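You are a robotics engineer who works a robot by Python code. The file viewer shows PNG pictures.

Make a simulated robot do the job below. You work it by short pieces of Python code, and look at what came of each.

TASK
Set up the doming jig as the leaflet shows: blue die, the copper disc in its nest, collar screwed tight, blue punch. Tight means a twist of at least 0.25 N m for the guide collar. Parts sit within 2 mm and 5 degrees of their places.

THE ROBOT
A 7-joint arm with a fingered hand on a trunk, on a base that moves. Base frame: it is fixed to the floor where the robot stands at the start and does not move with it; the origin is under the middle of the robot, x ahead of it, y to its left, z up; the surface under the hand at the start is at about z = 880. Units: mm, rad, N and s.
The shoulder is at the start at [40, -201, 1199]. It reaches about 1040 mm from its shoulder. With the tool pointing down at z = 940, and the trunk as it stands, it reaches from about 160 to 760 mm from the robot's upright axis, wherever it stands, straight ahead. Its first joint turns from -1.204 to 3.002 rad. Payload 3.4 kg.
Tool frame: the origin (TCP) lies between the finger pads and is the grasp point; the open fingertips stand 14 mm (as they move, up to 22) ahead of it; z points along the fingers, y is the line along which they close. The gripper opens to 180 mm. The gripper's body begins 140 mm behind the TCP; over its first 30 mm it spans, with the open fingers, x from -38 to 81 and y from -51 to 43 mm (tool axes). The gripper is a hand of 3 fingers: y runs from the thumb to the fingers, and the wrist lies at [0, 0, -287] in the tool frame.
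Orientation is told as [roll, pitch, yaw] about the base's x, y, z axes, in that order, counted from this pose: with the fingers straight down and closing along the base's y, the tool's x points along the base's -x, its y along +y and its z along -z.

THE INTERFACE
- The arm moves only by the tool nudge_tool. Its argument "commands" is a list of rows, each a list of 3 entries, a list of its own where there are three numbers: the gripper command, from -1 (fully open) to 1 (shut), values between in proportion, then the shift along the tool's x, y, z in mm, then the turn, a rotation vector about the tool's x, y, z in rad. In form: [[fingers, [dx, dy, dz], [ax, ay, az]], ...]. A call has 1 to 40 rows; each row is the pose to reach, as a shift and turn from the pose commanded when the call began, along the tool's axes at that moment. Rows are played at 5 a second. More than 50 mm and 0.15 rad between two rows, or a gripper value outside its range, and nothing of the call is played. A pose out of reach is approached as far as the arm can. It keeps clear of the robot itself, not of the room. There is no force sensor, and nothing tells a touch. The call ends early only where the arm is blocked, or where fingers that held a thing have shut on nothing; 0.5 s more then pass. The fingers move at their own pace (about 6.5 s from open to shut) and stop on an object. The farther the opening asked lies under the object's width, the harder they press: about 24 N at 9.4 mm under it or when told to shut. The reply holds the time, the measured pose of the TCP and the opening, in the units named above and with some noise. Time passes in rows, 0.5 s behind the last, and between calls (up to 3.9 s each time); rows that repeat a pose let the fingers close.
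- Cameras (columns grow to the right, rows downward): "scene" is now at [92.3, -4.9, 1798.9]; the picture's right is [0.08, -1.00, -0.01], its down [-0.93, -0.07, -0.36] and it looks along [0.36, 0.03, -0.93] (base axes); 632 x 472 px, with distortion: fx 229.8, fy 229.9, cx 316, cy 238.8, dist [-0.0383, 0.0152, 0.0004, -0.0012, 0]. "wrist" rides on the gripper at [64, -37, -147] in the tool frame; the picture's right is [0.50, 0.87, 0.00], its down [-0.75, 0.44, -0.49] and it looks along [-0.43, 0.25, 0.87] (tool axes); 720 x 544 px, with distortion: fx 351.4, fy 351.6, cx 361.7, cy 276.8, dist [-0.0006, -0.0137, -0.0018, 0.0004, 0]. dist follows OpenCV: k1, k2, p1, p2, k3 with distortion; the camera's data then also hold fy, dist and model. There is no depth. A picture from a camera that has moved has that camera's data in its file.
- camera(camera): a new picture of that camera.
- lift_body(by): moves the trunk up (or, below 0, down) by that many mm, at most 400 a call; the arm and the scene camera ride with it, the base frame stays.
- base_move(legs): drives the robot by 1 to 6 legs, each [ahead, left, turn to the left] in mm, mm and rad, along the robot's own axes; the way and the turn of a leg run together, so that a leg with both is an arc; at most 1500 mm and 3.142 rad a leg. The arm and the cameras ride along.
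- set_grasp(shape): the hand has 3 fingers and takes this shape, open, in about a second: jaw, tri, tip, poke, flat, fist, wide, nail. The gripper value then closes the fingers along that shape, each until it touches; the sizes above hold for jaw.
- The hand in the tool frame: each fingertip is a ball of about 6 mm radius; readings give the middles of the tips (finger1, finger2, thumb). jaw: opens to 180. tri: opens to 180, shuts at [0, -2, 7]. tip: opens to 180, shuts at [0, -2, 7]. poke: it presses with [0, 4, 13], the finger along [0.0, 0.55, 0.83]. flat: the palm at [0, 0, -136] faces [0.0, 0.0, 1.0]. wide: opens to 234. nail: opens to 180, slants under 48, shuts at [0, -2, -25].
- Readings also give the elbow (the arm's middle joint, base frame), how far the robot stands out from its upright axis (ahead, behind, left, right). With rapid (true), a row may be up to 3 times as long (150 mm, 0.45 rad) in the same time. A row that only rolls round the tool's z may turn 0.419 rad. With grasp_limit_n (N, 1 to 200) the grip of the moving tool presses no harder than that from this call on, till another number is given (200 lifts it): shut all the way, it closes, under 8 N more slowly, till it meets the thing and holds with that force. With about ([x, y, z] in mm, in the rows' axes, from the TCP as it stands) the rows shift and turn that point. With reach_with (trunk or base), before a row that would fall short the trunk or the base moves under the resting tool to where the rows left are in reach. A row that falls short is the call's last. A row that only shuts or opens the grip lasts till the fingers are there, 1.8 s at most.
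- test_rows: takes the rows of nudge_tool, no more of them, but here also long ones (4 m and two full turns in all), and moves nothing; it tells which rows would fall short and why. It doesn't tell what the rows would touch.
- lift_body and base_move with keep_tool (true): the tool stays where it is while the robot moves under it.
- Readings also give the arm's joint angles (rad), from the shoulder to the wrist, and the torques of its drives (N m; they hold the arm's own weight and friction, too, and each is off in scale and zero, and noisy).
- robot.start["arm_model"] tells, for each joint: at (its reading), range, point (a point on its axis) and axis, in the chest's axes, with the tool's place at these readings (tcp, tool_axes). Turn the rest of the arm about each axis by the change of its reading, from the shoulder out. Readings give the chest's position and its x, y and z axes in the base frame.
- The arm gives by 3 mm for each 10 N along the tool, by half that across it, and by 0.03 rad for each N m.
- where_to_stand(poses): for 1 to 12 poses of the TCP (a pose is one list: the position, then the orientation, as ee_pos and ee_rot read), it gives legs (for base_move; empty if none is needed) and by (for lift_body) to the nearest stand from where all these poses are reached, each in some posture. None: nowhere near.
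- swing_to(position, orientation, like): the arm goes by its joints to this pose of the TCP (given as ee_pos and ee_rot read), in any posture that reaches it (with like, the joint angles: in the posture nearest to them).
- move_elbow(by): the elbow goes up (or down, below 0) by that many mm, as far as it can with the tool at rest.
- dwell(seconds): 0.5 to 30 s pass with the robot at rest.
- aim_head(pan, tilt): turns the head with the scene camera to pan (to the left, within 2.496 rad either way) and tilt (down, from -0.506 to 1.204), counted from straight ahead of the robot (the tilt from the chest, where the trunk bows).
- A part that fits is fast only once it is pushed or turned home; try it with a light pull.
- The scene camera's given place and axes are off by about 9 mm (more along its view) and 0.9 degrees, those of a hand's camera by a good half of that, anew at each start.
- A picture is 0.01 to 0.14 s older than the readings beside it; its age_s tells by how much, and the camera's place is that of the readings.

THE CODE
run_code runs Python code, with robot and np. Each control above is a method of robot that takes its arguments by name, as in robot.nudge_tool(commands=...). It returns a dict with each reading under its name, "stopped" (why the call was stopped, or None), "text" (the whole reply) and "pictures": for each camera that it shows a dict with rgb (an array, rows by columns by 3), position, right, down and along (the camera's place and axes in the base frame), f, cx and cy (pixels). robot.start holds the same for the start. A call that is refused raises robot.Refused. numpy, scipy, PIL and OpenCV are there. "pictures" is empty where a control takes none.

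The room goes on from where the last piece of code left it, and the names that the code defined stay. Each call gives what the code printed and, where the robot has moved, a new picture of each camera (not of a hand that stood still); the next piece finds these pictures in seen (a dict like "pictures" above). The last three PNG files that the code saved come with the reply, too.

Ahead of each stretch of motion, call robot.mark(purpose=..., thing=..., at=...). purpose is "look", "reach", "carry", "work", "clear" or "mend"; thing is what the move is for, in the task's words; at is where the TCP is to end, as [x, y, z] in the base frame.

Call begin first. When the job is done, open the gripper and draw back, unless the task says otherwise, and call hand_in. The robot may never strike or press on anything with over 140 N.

Request:
begin()

```text
The code runs in /workdir/runs/start0.
time: 0.0
ee_pos: [363.3, -348.7, 1170.7]
ee_rot: [0.002, 0.001, 0.001]
width: 179.7
shape: jaw
fingertips: [[83.2, 47.6, 7.0], [-82.7, 47.3, 7.5], [0.3, -95.7, 7.7]]
joint angles: [0.141, 2.149, 0.234, 1.911, -0.927, 1.642, 1.983]
joint torques: [7.9, 14.93, 8.15, -3.82, 0.69, 0.06, 0.01]
elbow: [54.9, -517.5, 1419.0]
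trunk travel left (down, up): [-307.0, 236.0]
robot x, y, heading: [0.8, -0.8, -0.003]
stands out: [457.0, 257.0, 238.0, 611.0]
chest position: [21.8, -6.8, 1199.4]
chest axes: [[0.9977, 0.0004, -0.0681], [0.0, 1.0, 0.0054], [0.0681, -0.0054, 0.9977]]
head pan, tilt: [0.08, 1.201]
at 0 s; pictures: scene, wrist
```

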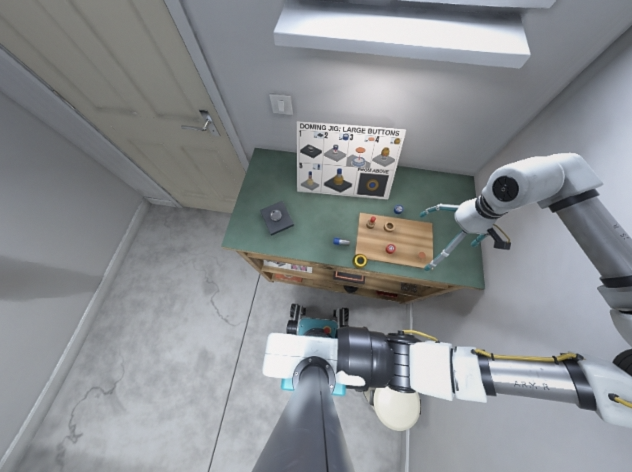

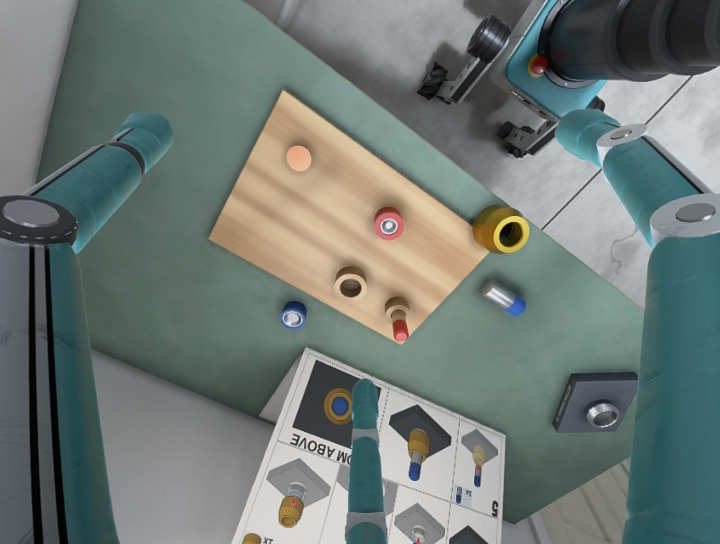

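```python
from PIL import Image
import cv2, pprint
print(robot.start.keys())
P=robot.start['pictures']
for k in P:
    print(k,{a:(b if a!='rgb' else b.shape) for a,b in P[k].items()})
pprint.pprint(robot.start['arm_model'])
def crop(img,box,s,name):
    x0,y0,x1,y1=box
    im=Image.fromarray(np.asarray(img).astype(np.uint8)).crop(box).resize((int((x1-x0)*s),int((y1-y0)*s)),Image.BICUBIC)
    im.save(name)
crop(P['scene']['rgb'],(285,112,415,207),9,'a.png')
crop(P['scene']['rgb'],(240,180,450,290),6,'b.png')
im=Image.fromarray(P['wrist']['rgb']).rotate(180).crop((190,0,500,220)).resize((1240,880),Image.BICUBIC);im.save('c.png')
```

```text
dict_keys(['stopped', 'text', 'time', 'ee_pos', 'ee_rot', 'width', 'shape', 'fingertips', 'joint angles', 'joint torques', 'elbow', 'trunk travel left (down, up)', 'robot x, y, heading', 'stands out', 'chest position', 'chest axes', 'head pan, tilt', 'pictures', 'arm_model'])
scene {'position': array([  92.3,   -4.9, 1798.9]), 'right': array([ 0.0798, -0.9968, -0.0055]), 'down': array([-0.9297, -0.0725, -0.3611]), 'along': array([ 0.3596,  0.0339, -0.9325]), 'f': 229.8, 'cx': 316.0, 'cy': 238.8, 'fy': 229.9, 'dist': array([-0.0383,  0.0152,  0.0004, -0.0012,  0.    ]), 'model': 'radial', 'age_s': 0.026, 'rgb': (472, 632, 3)}
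wrist {'position': array([ 301. , -384.8, 1318.4]), 'right': array([-0.4993,  0.8664,  0.0021]), 'down': array([0.7547, 0.4336, 0.4924]), 'along': array([ 0.4258,  0.2475, -0.8704]), 'f': 351.4, 'cx': 361.7, 'cy': 276.8, 'fy': 351.6, 'dist': array([-0.0006, -0.0137, -0.0018,  0.0004,  0.    ]), 'model': 'radial', 'age_s': 0.042, 'rgb': (544, 720, 3)}
{'at': [0.14067, 2.1485, 0.23457, 1.91044, -0.92677, 1.64183, 1.98234],
 'axis': [[-0.0004, -1.0, 0.0054],
          [-0.9899, -0.0004, -0.1419],
          [-0.0778, -0.8347, 0.5451],
          [-0.3454, 0.5355, 0.7707],
          [0.9077, 0.3991, 0.1296],
          [-0.3979, 0.9167, -0.0362],
          [0.0685, -0.0096, -0.9976]],
 'point': [[17.8, -119.6, 1.1],
           [17.8, -194.5, 1.5],
           [8.8, -290.9, 64.5],
           [17.9, -511.6, 221.9],
           [128.7, -490.1, 256.6],
           [321.5, -332.9, 285.5],
           [325.3, -333.4, 230.7]],
 'range': [[-1.15192, 2.96706],
           [-0.40143, 2.56563],
           [-2.56563, 2.56563],
           [0.03491, 2.51327],
           [-2.86234, 2.86234],
           [-2.00713, 2.00713],
           [-3.00197, 3.00197]],
 'slides': [False, False, False, False, False, False, False],
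 'tcp': [341.2, -335.7, -1.0],
 'tool_axes': [[-0.9976, 0.0006, -0.0685],
               [0.0013, 1.0, -0.0096],
               [0.0685, -0.0096, -0.9976]]}
at 0 s; pictures: a.png, b.png, c.png
```

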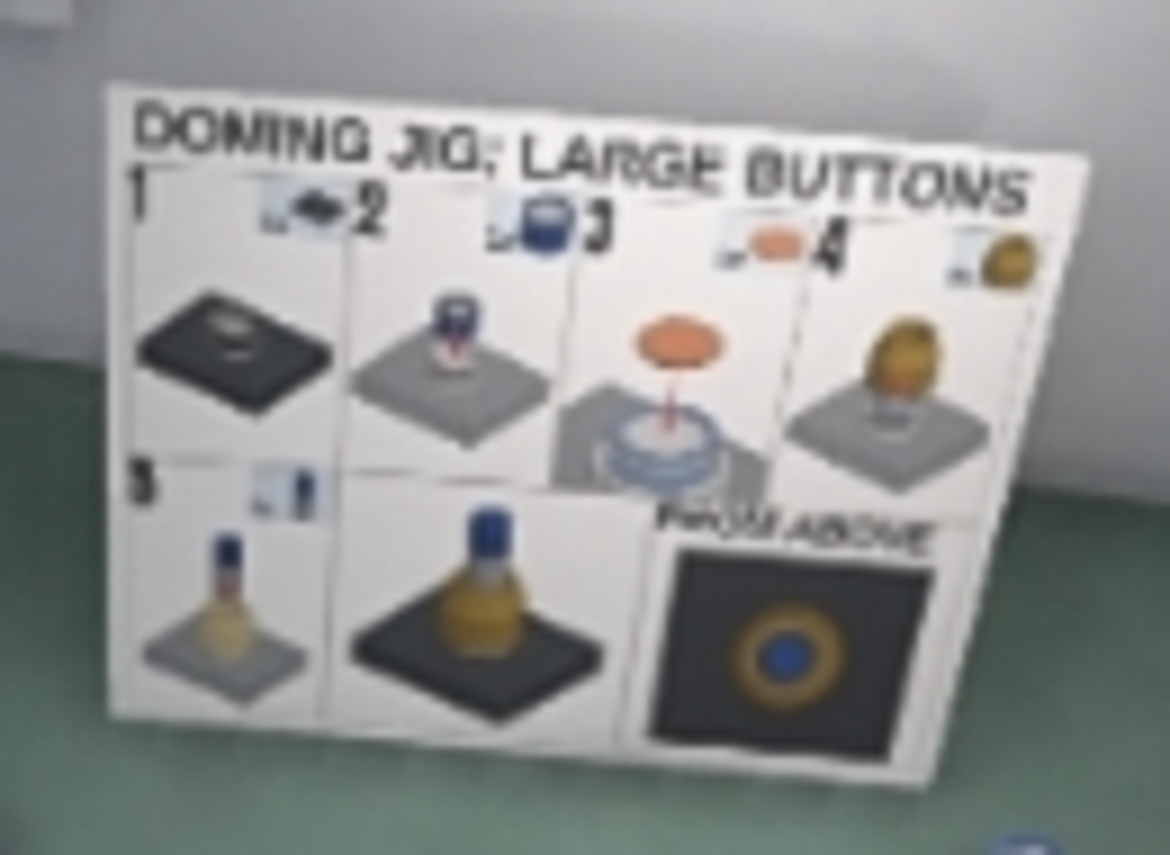

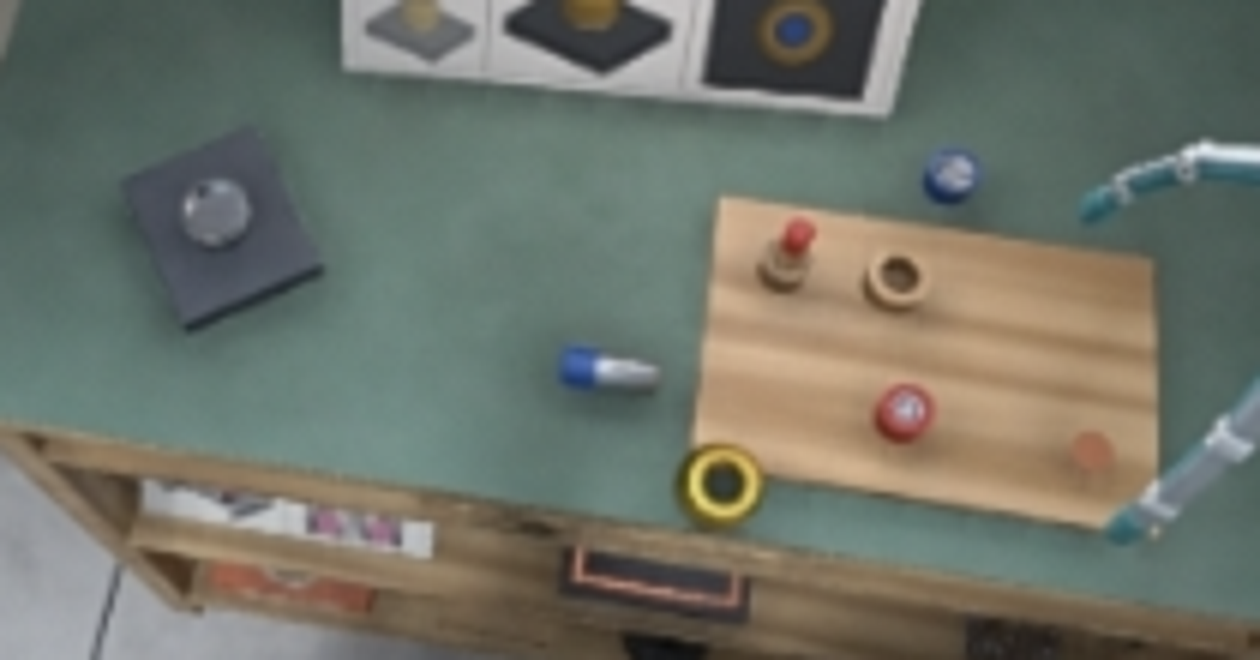

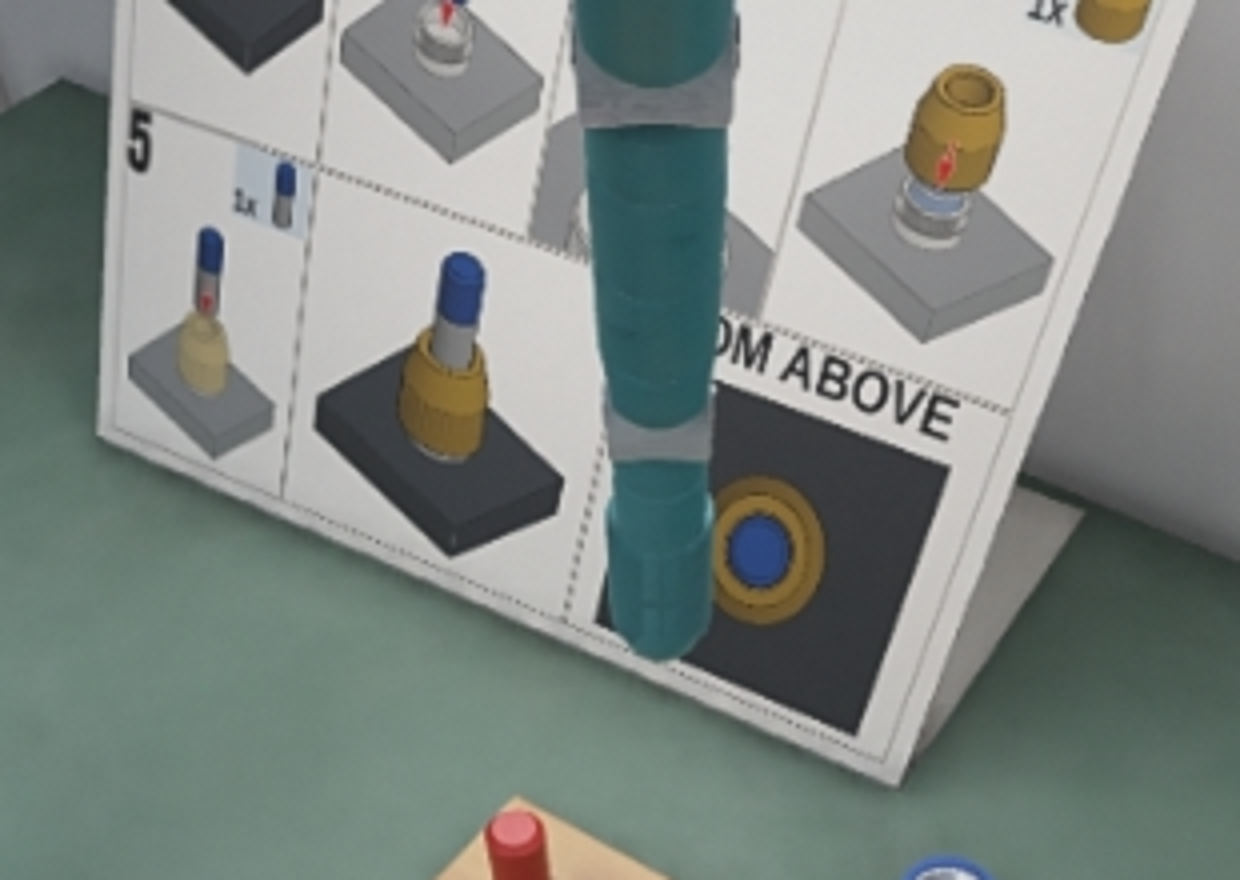

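```python
def avg(cam,n=8):
    ims=[];
    for i in range(n):
        r=robot.camera(camera=cam)
        p=r['pictures'][cam]; ims.append(p['rgb'].astype(float))
    p=dict(p); p['rgb']=np.mean(ims,0).round().astype(np.uint8); p['r']={k:v for k,v in r.items() if k!='pictures'}
    return p
W0=avg('wrist'); S0=avg('scene')
print(W0['r'])
crop(W0['rgb'],(440,185,560,325),8,'a.png')
crop(W0['rgb'],(265,130,425,355),5,'b.png')
crop(W0['rgb'],(540,355,650,450),9,'c.png')
```

```text
{'stopped': None, 'text': 'taken', 'taken': ''}
at 0 s; pictures: a.png, b.png, c.png
```

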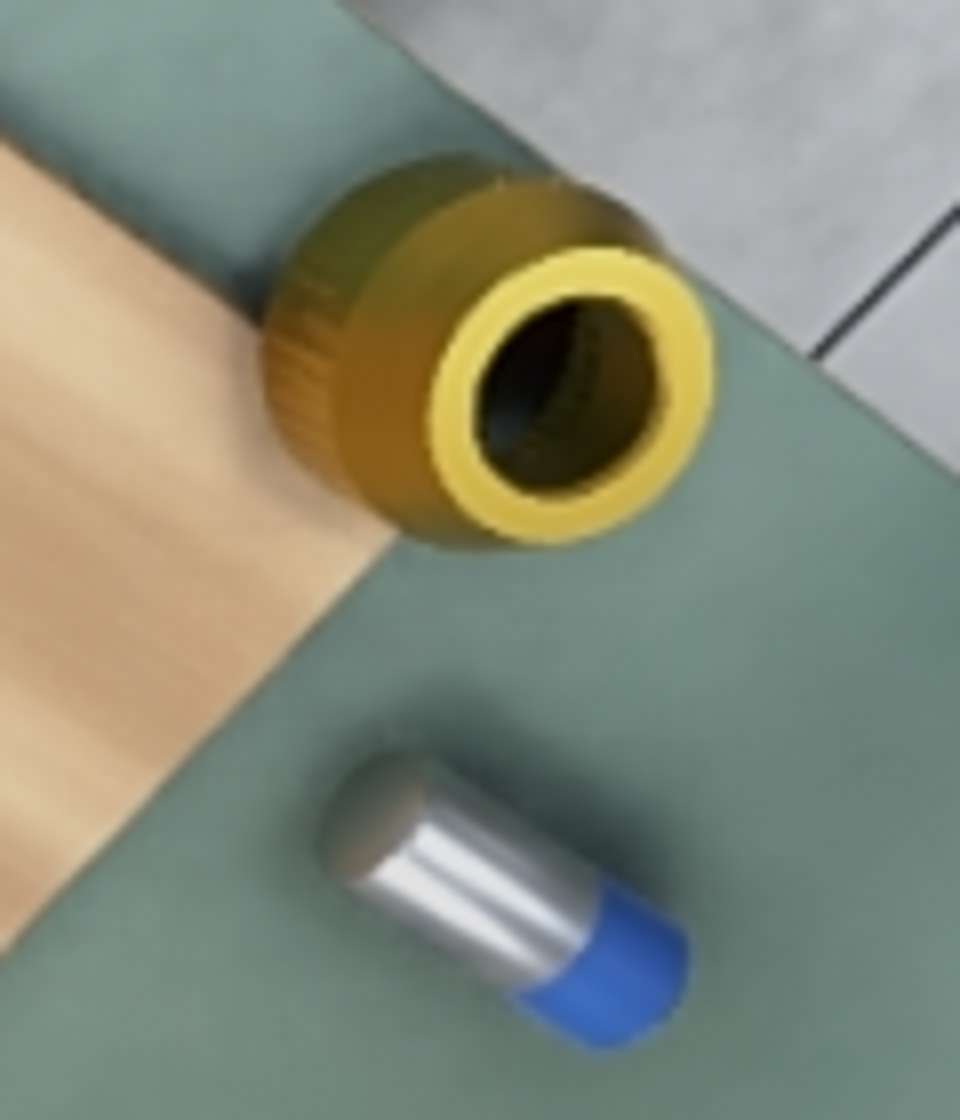

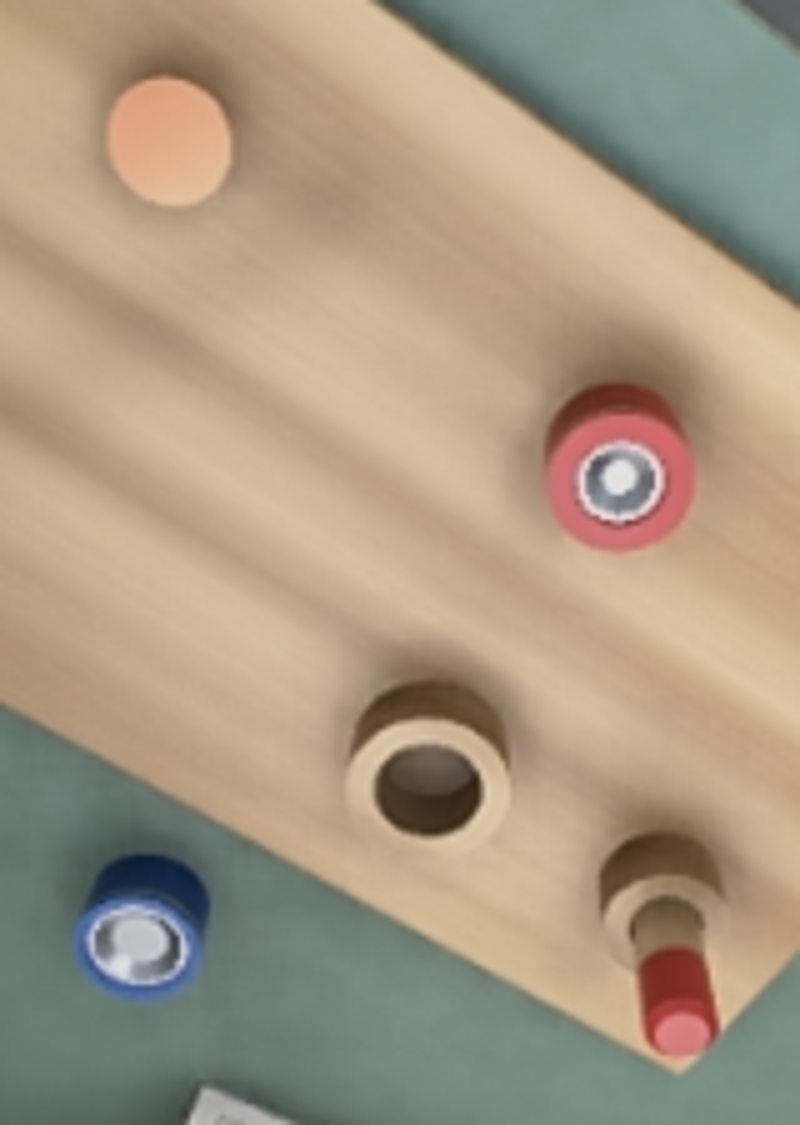

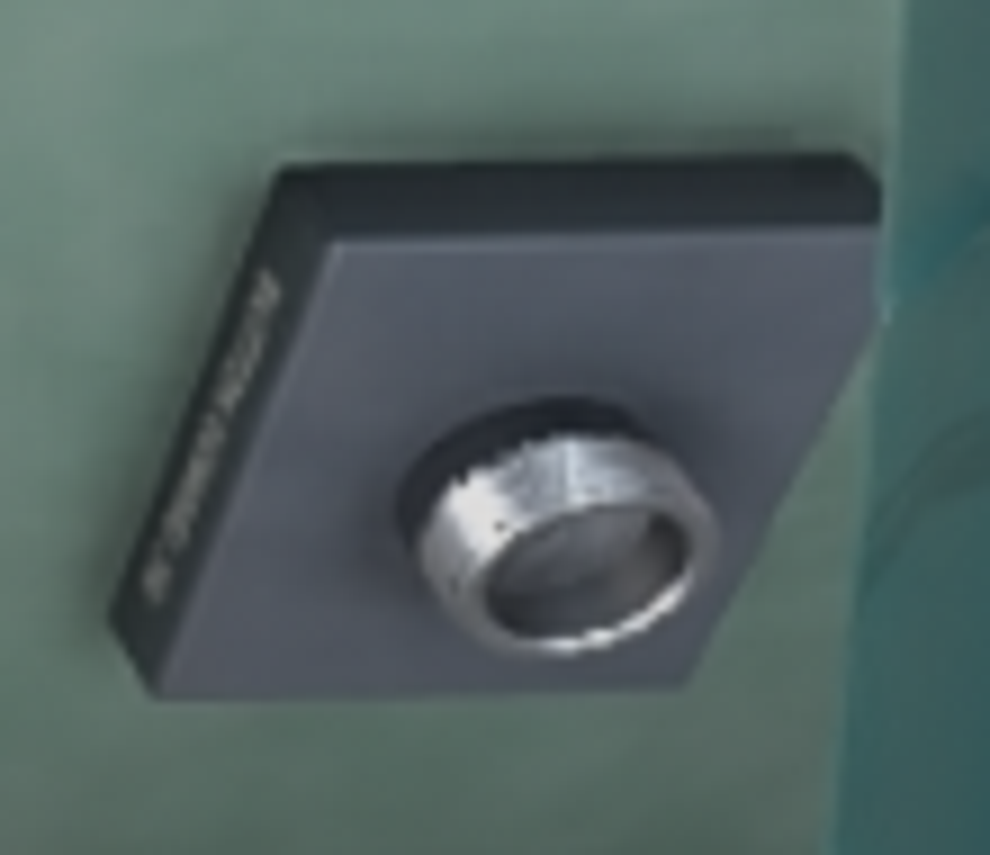

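```python
from scipy.spatial.transform import Rotation as Rot
from scipy.optimize import least_squares
np.set_printoptions(precision=3,suppress=True,linewidth=150)
def Kof(p): return np.array([[p['f'],0,p['cx']],[0,p['fy'],p['cy']],[0,0,1.]])
def Rof(p):
    M=np.array([p['right'],p['down'],p['along']]).T
    U,_,Vt=np.linalg.svd(M); return U@Vt
def ray(p,uv):
    n=cv2.undistortPoints(np.array([[uv]],float),Kof(p),np.array(p['dist'],float))[0,0]
    d=Rof(p)@np.array([n[0],n[1],1]); return np.array(p['position'],float),d/np.linalg.norm(d)
def onz(p,uv,z):
    o,d=ray(p,uv); return o+d*(z-o[2])/d[2]
def proj(p,X):
    X=np.atleast_2d(X); c=(X-p['position'])@Rof(p)
    uv,_=cv2.projectPoints(c.astype(float),np.zeros(3),np.zeros(3),Kof(p),np.array(p['dist'],float)); return uv[:,0]
def tri(obs):
    A=np.zeros((3,3));b=np.zeros(3)
    for p,uv in obs:
        o,d=ray(p,uv);M=np.eye(3)-np.outer(d,d);A+=M;b+=M@o
    X=np.linalg.solve(A,b)
    return X,[ (proj(p,X)[0]-uv).round(1) for p,uv in obs]
def cp(box,s,x,y): return (box[0]+x/s-0.5, box[1]+y/s-0.5)
sb=lambda x,y:cp((240,180),6,x,y)
wa=lambda x,y:cp((440,185),8,x,y); wb=lambda x,y:cp((265,130),5,x,y); wc=lambda x,y:cp((540,355),9,x,y)
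pts={'disc':(sb(1092,452),wb(170,141)),'red die':(sb(907,408),wb(620,482)),'blue die':(sb(954,171),wb(138,943)),'holder':(sb(898,276),wb(429,785)),
'redpunch':(sb(800,232),wb(682,1034)),'collar':(sb(722,482),wa(570,395)),'boss':(sb(216,209),wc(590,570)),'basec1':(sb(324,263),wc(335,245)),'basec2':(sb(252,126),wc(160,698)),'basec3':(sb(120,186),wc(685,688)),
'boardc':(sb(722,196),wb(680,1073)),'boardc2':(sb(1155,260),(208,237)),'punchblue':(sb(580,367),wa(610,975)),'punchtip':(sb(660,376),wa(350,795))}
for k,(a,b) in pts.items():
    print(k,*tri([(S0,a),(W0,b)]))
crop(S0['rgb'],(400,235,445,280),20,'a.png')
crop(S0['rgb'],(285,112,415,207),9,'b.png')
```

```text
disc [ 402.238 -407.08   906.483] [array([-0.1, -0.5]), array([ 0.4, -1.9])]
red die [ 418.588 -278.358  918.215] [array([-0. , -0.2]), array([ 0.2, -0.6])]
blue die [ 606.339 -321.594  913.345] [array([ 0. , -0.1]), array([ 0.1, -0.2])]
holder [ 517.261 -276.369  916.677] [array([ 0. , -0.1]), array([ 0.2, -0.4])]
redpunch [ 523.105 -196.992  964.224] [array([ 0.1, -0.4]), array([ 0.7, -1.1])]
collar [ 351.832 -151.31   932.375] [array([0., 0.]), array([-0. ,  0.1])]
boss [522.071 205.708 933.921] [array([-0. ,  0.2]), array([-0.2,  0.4])]
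basec1 [496.593 128.382 911.874] [array([-0. ,  0.1]), array([-0.2,  0.3])]
basec2 [603.656 194.591 911.312] [array([-0. ,  0.1]), array([-0.2,  0.3])]
basec3 [547.839 283.595 912.254] [array([ 0. , -0.2]), array([ 0.2, -0.4])]
boardc [ 579.358 -154.534  899.36 ] [array([-0.,  0.]), array([-0.,  0.])]
boardc2 [ 548.204 -464.739  908.33 ] [array([ 0., -0.]), array([ 0.1, -0.1])]
punchblue [434.296 -56.424 908.868] [array([ 0. , -0.1]), array([ 0.2, -0.3])]
punchtip [ 433.584 -112.989  898.868] [array([0. , 0.4]), array([-0.5,  1. ])]
at 0 s; pictures: a.png, b.png
```

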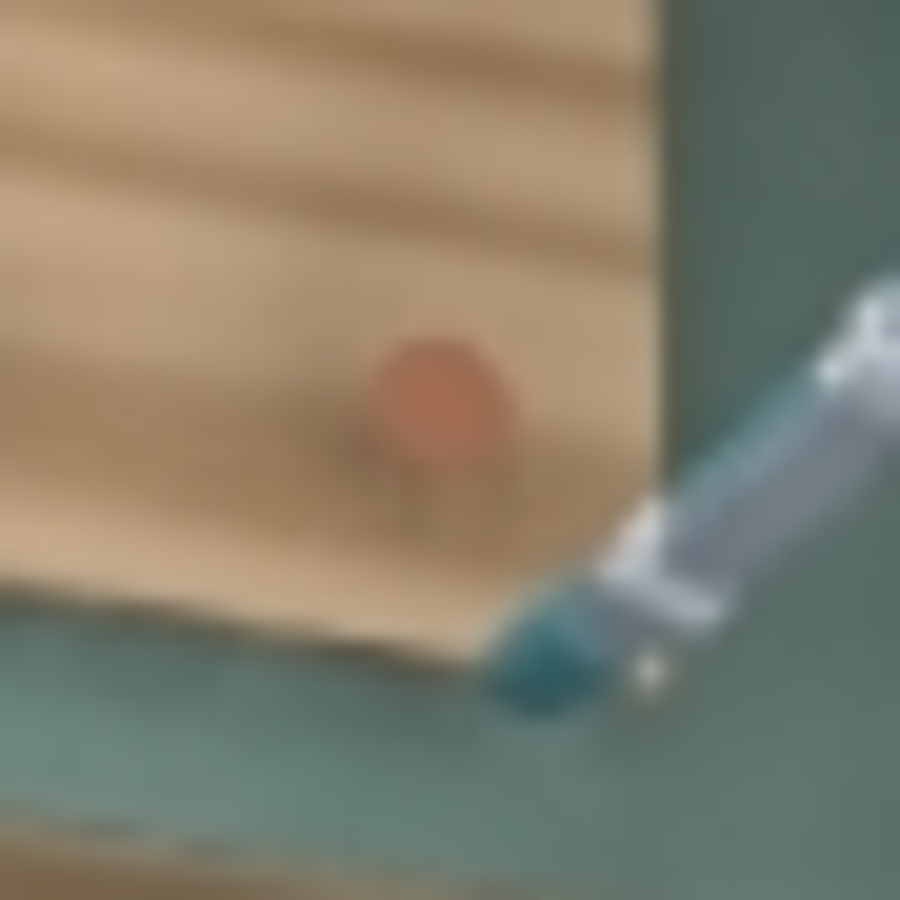

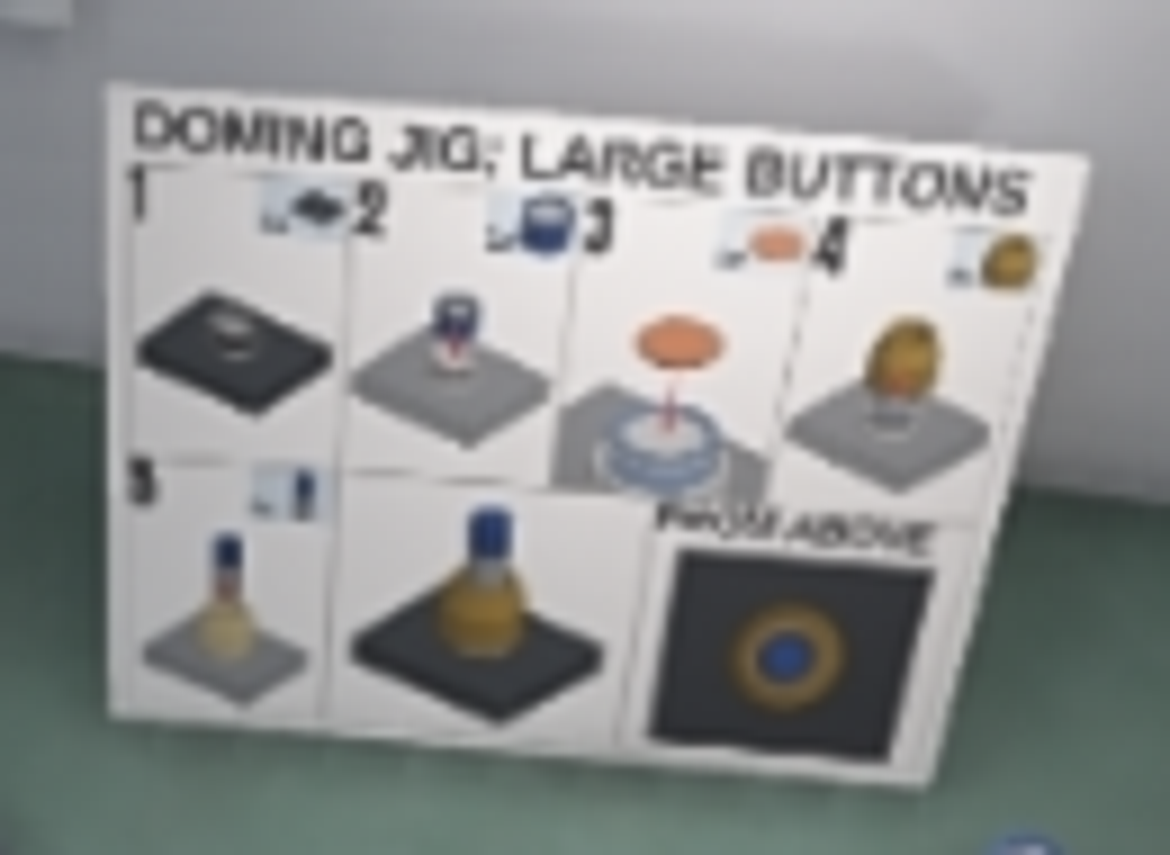

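```python
sa=lambda x,y:cp((285,112),9,x,y)
wr=lambda x,y:(719-(190+x/4-0.5),543-(y/4-0.5))
print('leaf BR',tri([(S0,sa(930,785)),(W0,wr(900,785))]))
print('leaf BL',tri([(S0,sa(110,717)),(W0,wr(97,435))]))
print('above TR',tri([(S0,sa(937,568)),(W0,wr(950,467))]))
print('5',tri([(S0,sa(142,482)),(W0,wr(140,140))]))
print('collar4',tri([(S0,sa(912,332)),(W0,wr(968,90))]))
for i in range(4):
    p=robot.camera(camera='wrist')['pictures']['wrist']; print(p['position'],p['along'],p['right'])
def dia(p,a,b,z): return np.linalg.norm(onz(p,a,z)-onz(p,b,z))
print('die',dia(W0,wb(74,943),wb(203,943),905),onz(W0,wb(138,943),905),onz(W0,wb(150,907),880))
print('disc',dia(W0,wb(107,141),wb(233,141),905))
print('collar top',dia(W0,wa(428,410),wa(715,380),930),dia(W0,wa(475,405),wa(668,385),930))
print('punch',onz(W0,wa(340,785),892),onz(W0,wa(655,1005),892))
print('boss',dia(W0,wc(455,600),wc(722,540),920),dia(W0,wc(485,595),wc(695,548),920),onz(W0,wc(590,570),920))
crop(S0['rgb'],(405,140,560,285),7,'a.png')
print(robot.start['text'])
```

```text
leaf BR (array([ 657.278, -280.187,  900.689]), [array([ 0., -0.]), array([ 0., -0.])])
leaf BL (array([666.597, 134.674, 897.233]), [array([ 0., -0.]), array([ 0., -0.])])
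above TR (array([ 714.333, -258.045,  997.206]), [array([-0.1,  0.1]), array([-0.3,  0.3])])
5 (array([ 729.248,  117.556, 1003.691]), [array([-0.,  0.]), array([-0. ,  0.1])])
collar4 (array([ 769.606, -223.443, 1086.888]), [array([-0.2,  0.2]), array([-0.6,  0.6])])
[ 301.  -384.8 1318.4] [ 0.426  0.247 -0.87 ] [-0.499  0.866  0.002]
[ 301.  -384.8 1318.4] [ 0.426  0.247 -0.87 ] [-0.499  0.866  0.002]
[ 301.  -384.8 1318.4] [ 0.426  0.247 -0.87 ] [-0.499  0.866  0.002]
[ 301.  -384.8 1318.4] [ 0.426  0.247 -0.87 ] [-0.499  0.866  0.002]
die 37.367882700995914 [ 613.001 -320.348  905.   ] [ 617.744 -318.863  880.   ]
disc 28.566744510971088
collar top 42.03414758708883 28.268409856253495
punch [ 433.417 -111.873  892.   ] [441.295 -30.874 892.   ]
boss 48.62306138114922 38.254028381620095 [529.194 226.616 920.   ]
time: 0.0
ee_pos: [363.3, -348.7, 1170.7]
ee_rot: [0.002, 0.001, 0.001]
width: 179.7
shape: jaw
fingertips: [[83.2, 47.6, 7.0], [-82.7, 47.3, 7.5], [0.3, -95.7, 7.7]]
joint angles: [0.141, 2.149, 0.234, 1.911, -0.927, 1.642, 1.983]
joint torques: [7.9, 14.93, 8.15, -3.82, 0.69, 0.06, 0.01]
elbow: [54.9, -517.5, 1419.0]
trunk travel left (down, up): [-307.0, 236.0]
robot x, y, heading: [0.8, -0.8, -0.003]
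stands out: [457.0, 257.0, 238.0, 611.0]
chest position: [21.8, -6.8, 1199.4]
chest axes: [[0.9977, 0.0004, -0.0681], [0.0, 1.0, 0.0054], [0.0681, -0.0054, 0.9977]]
head pan, tilt: [0.08, 1.201]
at 0 s; pictures: a.png
```

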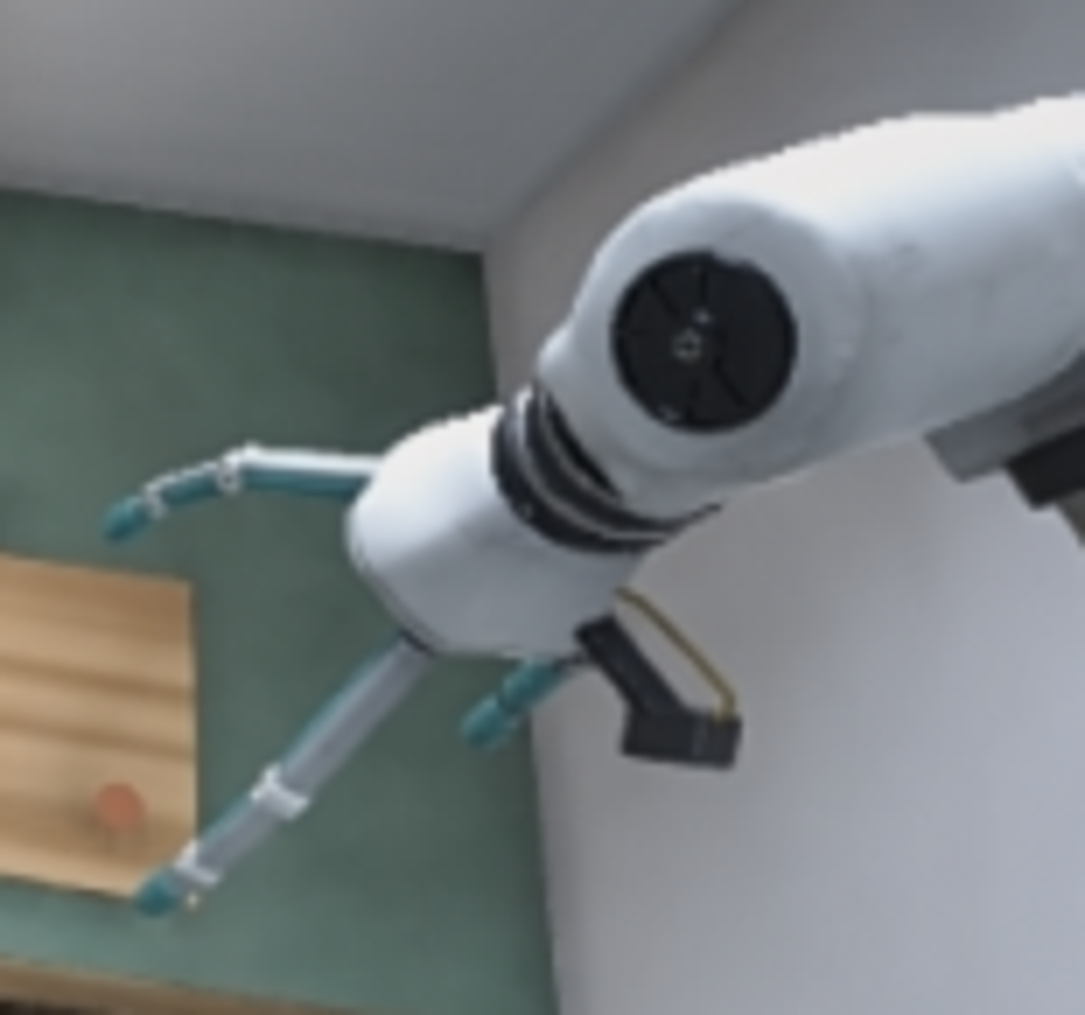

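```python
R0=np.diag([-1.,1,-1])
def Rrpy(e): return Rot.from_euler('xyz',e).as_matrix()@R0
def rpy(R): return Rot.from_matrix(R@R0.T).as_euler('xyz')
def Ryaw(y): return Rrpy([0,0,y])
def gw(w): return float(np.clip(1-w/90.,-1,1))
class St: pass
C=St(); C.p=np.array(robot.start['ee_pos'],float); C.R=Rrpy([0,0,0]); C.g=-1.; C.last=robot.start
LOG=[]; VIEWS=[]
W0['ee_pos']=np.array(robot.start['ee_pos']);W0['ee_rot']=np.array(robot.start['ee_rot']);W0['tips']=np.array(robot.start['fingertips']);VIEWS.append(W0)
def rows_of(poses):
    return [[float(g),[float(v) for v in C.R.T@(p-C.p)],[float(v) for v in Rot.from_matrix(C.R.T@R).as_rotvec()]] for p,R,g in poses]
def show(r):
    print('t',r.get('time'),'pos',r['ee_pos'],'rot',r['ee_rot'],'w',r['width'],'stopped',r['stopped'])
    print('  tips',r['fingertips']);print('  q',r['joint angles'],'tau',r['joint torques']);print('  elbow',r['elbow'],'chest',r['chest position'],'out',r['stands out'])
def play(poses,quiet=False,**kw):
    r=robot.nudge_tool(commands=rows_of(poses),**kw)
    C.p,C.R,C.g=np.array(poses[-1][0],float),poses[-1][1],poses[-1][2]
    C.last=r; LOG.append((C.p.copy(),C.R.copy(),C.g,{k:v for k,v in r.items() if k!='pictures'}))
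    if not quiet: show(r); print('  cmd',C.p,rpy(C.R))
    if r['stopped']: print('!!!',r['text'])
    return r
def path(pts,R1=None,g=None,n=None,vmax=42,wmax=0.13,rspan=(0,1),gspan=None,blend=40,p0=None,Rs=None):
    # smooth path through corner points, eased in and out
    p0=C.p if p0 is None else p0; Rs=C.R if Rs is None else Rs
    R1=Rs if R1 is None else R1; g=C.g if g is None else g
    Q=[np.array(p0,float)]+[np.array(q,float) for q in pts]; D=[Q[0]]
    for i in range(1,len(Q)-1):
        a,b,c=Q[i-1],Q[i],Q[i+1];la,lc=np.linalg.norm(a-b),np.linalg.norm(c-b)
        s=b+(a-b)/la*min(blend,la*0.5);e=b+(c-b)/lc*min(blend,lc*0.5)
        for t in np.linspace(0,1,15): D.append((1-t)**2*s+2*t*(1-t)*b+t*t*e)
    D.append(Q[-1]);D=np.array(D);L=np.r_[0,np.cumsum(np.linalg.norm(np.diff(D,axis=0),axis=1))]
    rv=Rot.from_matrix(Rs.T@R1).as_rotvec()
    def build(n):
        out=[]
        for k in range(1,n+1):
            t=k/n;s=0.5-0.5*np.cos(np.pi*t)
            p=np.array([np.interp(s*L[-1],L,D[:,j]) for j in range(3)]) if L[-1]>1e-9 else D[0]
            u=np.clip((t-rspan[0])/(rspan[1]-rspan[0]),0,1);u=0.5-0.5*np.cos(np.pi*u)
            gg=g if gspan is None else C.g+(g-C.g)*np.clip((t-gspan[0])/(gspan[1]-gspan[0]),0,1)
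            out.append((p,Rs@Rot.from_rotvec(rv*u).as_matrix(),gg))
        return out
    m=max(n or 2,int(np.ceil(L[-1]*np.pi/2/vmax)),int(np.ceil(np.linalg.norm(rv)*np.pi/2/wmax/(rspan[1]-rspan[0]))))
    return build(m)
def view(n=6):
    p=avg('wrist',n);r=C.last
    p['ee_pos']=np.array(r['ee_pos']);p['ee_rot']=np.array(r['ee_rot']);p['tips']=np.array(r['fingertips']);p['cmd']=(C.p.copy(),C.R.copy());p['read']={k:v for k,v in r.items() if k!='pictures'}
    VIEWS.append(p);print('view',len(VIEWS)-1);return p
ps=path([[575,-328,1030]],Ryaw(0.6),gw(66),n=19)
print(robot.test_rows(commands=rows_of(ps+[(np.array([613,-320,900.]),Ryaw(0.8),0),(np.array([560,-300,1020.]),Ryaw(0.8),0),(np.array([529,220,1020.]),Ryaw(0.8),0),(np.array([529,220,930.]),Ryaw(0.8),0)]))['text'])
robot.mark(purpose='reach',thing='blue die',at=[613,-320,905])
r=play(ps); V=view()
```

```text
would fall short: row 22, 23 (row 22: joint 1, 2 at its end (1 is at the shoulder); short by 301.0 mm and 0.0 rad; another posture of the arm reaches the last pose; with reach_with the robot looks for a place from which the rows are in reach)
fingertips at the last pose, as now bent (base frame): [[437.0, 196.0, 925.0], [553.0, 315.0, 925.0], [598.0, 155.0, 925.0]]
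t 5.2 pos [576.1, -326.9, 1032.2] rot [0.002, 0.0, 0.602] w 65.2 stopped None
  tips [[34.2, 18.9, 6.9], [-34.0, 18.6, 7.1], [-0.4, -39.5, 6.9]]
  q [-0.634, 2.389, 0.471, 1.468, -0.915, 1.29, 1.246] tau [19.25, 9.63, 7.97, -3.4, 0.66, 0.11, 0.09]
  elbow [247.3, -455.1, 1401.4] chest [23.1, -6.2, 1200.2] out [641.0, 257.0, 238.0, 542.0]
  cmd [ 575. -328. 1030.] [0.  0.  0.6]
view 1
at 5 s; pictures: scene, wrist
```

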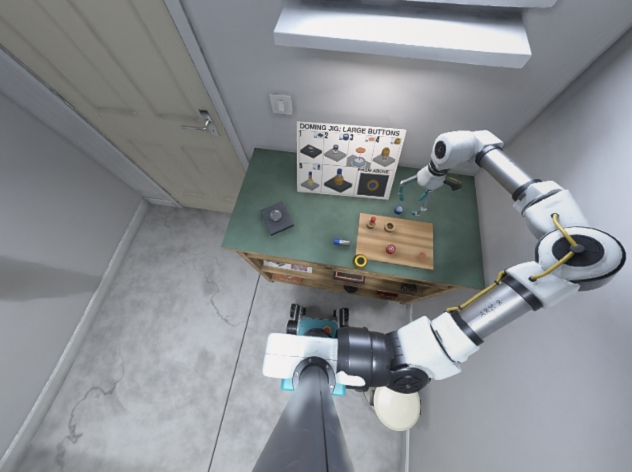

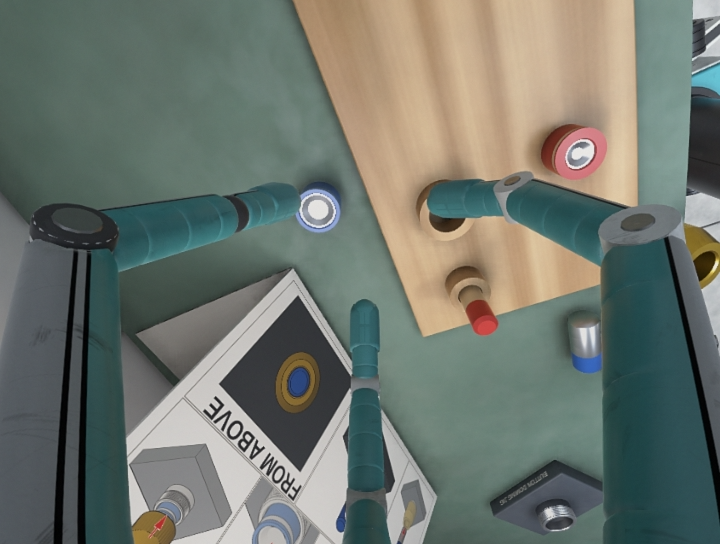

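```python
AM=robot.start['arm_model'];q0=np.array(AM['at']);AX=np.array(AM['axis']);AX/=np.linalg.norm(AX,axis=1)[:,None];PT=np.array(AM['point']);RG=np.array(AM['range'])
def fk(q,full=False):
    R=np.eye(3);t=np.zeros(3);pts=[]
    for i in range(7):
        pts.append(R@PT[i]+t)
        Ri=Rot.from_rotvec(AX[i]*(q[i]-q0[i])).as_matrix()
        t=R@(PT[i]-Ri@PT[i])+t;R=R@Ri
    p=R@np.array(AM['tcp'])+t;Rt=R@np.array(AM['tool_axes']).T
    return (p,Rt,np.array(pts)) if full else (p,Rt)
def chest(r=None):
    r=r or C.last; return np.array(r['chest position']),np.array(r['chest axes']).T
cpz,cR=chest();p,R=fk(np.array(r['joint angles']));print(cpz+cR@p,rpy(cR@R))
def ik(p,R,qs,ch=None,wm=3.):
    cpz,cR=ch or chest();pl=cR.T@(np.array(p)-cpz);Rl=cR.T@R
    def f(q):
        a,b=fk(q);m=np.minimum(q-RG[:,0],RG[:,1]-q)
        return np.r_[a-pl,300*Rot.from_matrix(Rl.T@b).as_rotvec(),wm*np.exp(-m/0.2)]
    s=least_squares(f,np.clip(qs,RG[:,0]+1e-3,RG[:,1]-1e-3),bounds=(RG[:,0],RG[:,1]),max_nfev=60)
    q=s.x;return q,np.linalg.norm(s.fun[:6]),np.minimum(q-RG[:,0],RG[:,1]-q).min(),cpz+cR@fk(q,True)[2][3]
qn=np.array(r['joint angles'])
for z in (930,1020):
    for qs in (qn,[0,1,1.5,1,-1,1.3,0],[1.5,0,-1.,1,1,1.3,0],[-1,2.4,0.5,1,-1,1.3,1]):
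        print(z,*ik([529,220,z],Ryaw(0.8),np.array(qs)))
poses=[[613,-320,900,0,0,.8],[529,220,930,0,0,.8],[529,220,1020,0,0,.8],[402,-407,905,0,0,0.5],[352,-151,900,0,0,0.8]]
print(robot.where_to_stand(poses=poses)['text'])
crop(V['rgb'],(285,170,355,245),12,'a.png')
crop(V['rgb'],(480,450,610,544),9,'b.png')
im=Image.fromarray(V['rgb']).crop((120,400,340,544)).rotate(180).resize((1320,864),Image.BICUBIC);im.save('c.png')
```

```text
[ 572.705 -321.588 1035.033] [-0.004  0.004  0.6  ]
930 [-1.152  2.566  1.195  1.862 -1.278  0.903  1.946] 208.0239827253982 2.220446049250313e-16 [ 363.399 -385.127 1304.911]
930 [ 1.748 -0.133 -1.702  1.032 -1.403  1.502  1.923] 0.013526842225978533 0.2683916628301675 [ 416.354 -118.106 1236.361]
930 [ 0.577 -0.401 -0.517  1.707  2.862  2.007  1.242] 138.55489062414475 5.551115123125783e-17 [234.775 -35.882 909.003]
930 [-1.152  2.566  1.195  1.862 -1.278  0.903  1.946] 208.02398284708528 3.552713678800501e-14 [ 363.399 -385.127 1304.912]
1020 [-1.152  2.566  1.356  1.821 -1.241  1.058  1.956] 198.13472885110622 2.220446049250313e-16 [ 362.474 -383.864 1309.826]
1020 [ 1.944 -0.145 -1.768  0.995 -1.187  1.539  1.875] 0.01615077272557685 0.25613973255597744 [ 401.707 -113.801 1306.33 ]
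1020 [ 0.64  -0.401 -0.53   1.782  2.862  2.007  1.244] 187.7724153234648 5.551115123125783e-17 [252.554 -35.529 921.898]
1020 [-1.152  2.566  1.356  1.821 -1.241  1.058  1.956] 198.13472885302596 4.440892098500626e-16 [ 362.474 -383.864 1309.826]
legs: [[75.0, 0.0, 0.0]]
by: 0.0
at 5 s; pictures: scene, wrist, a.png, b.png, c.png
```

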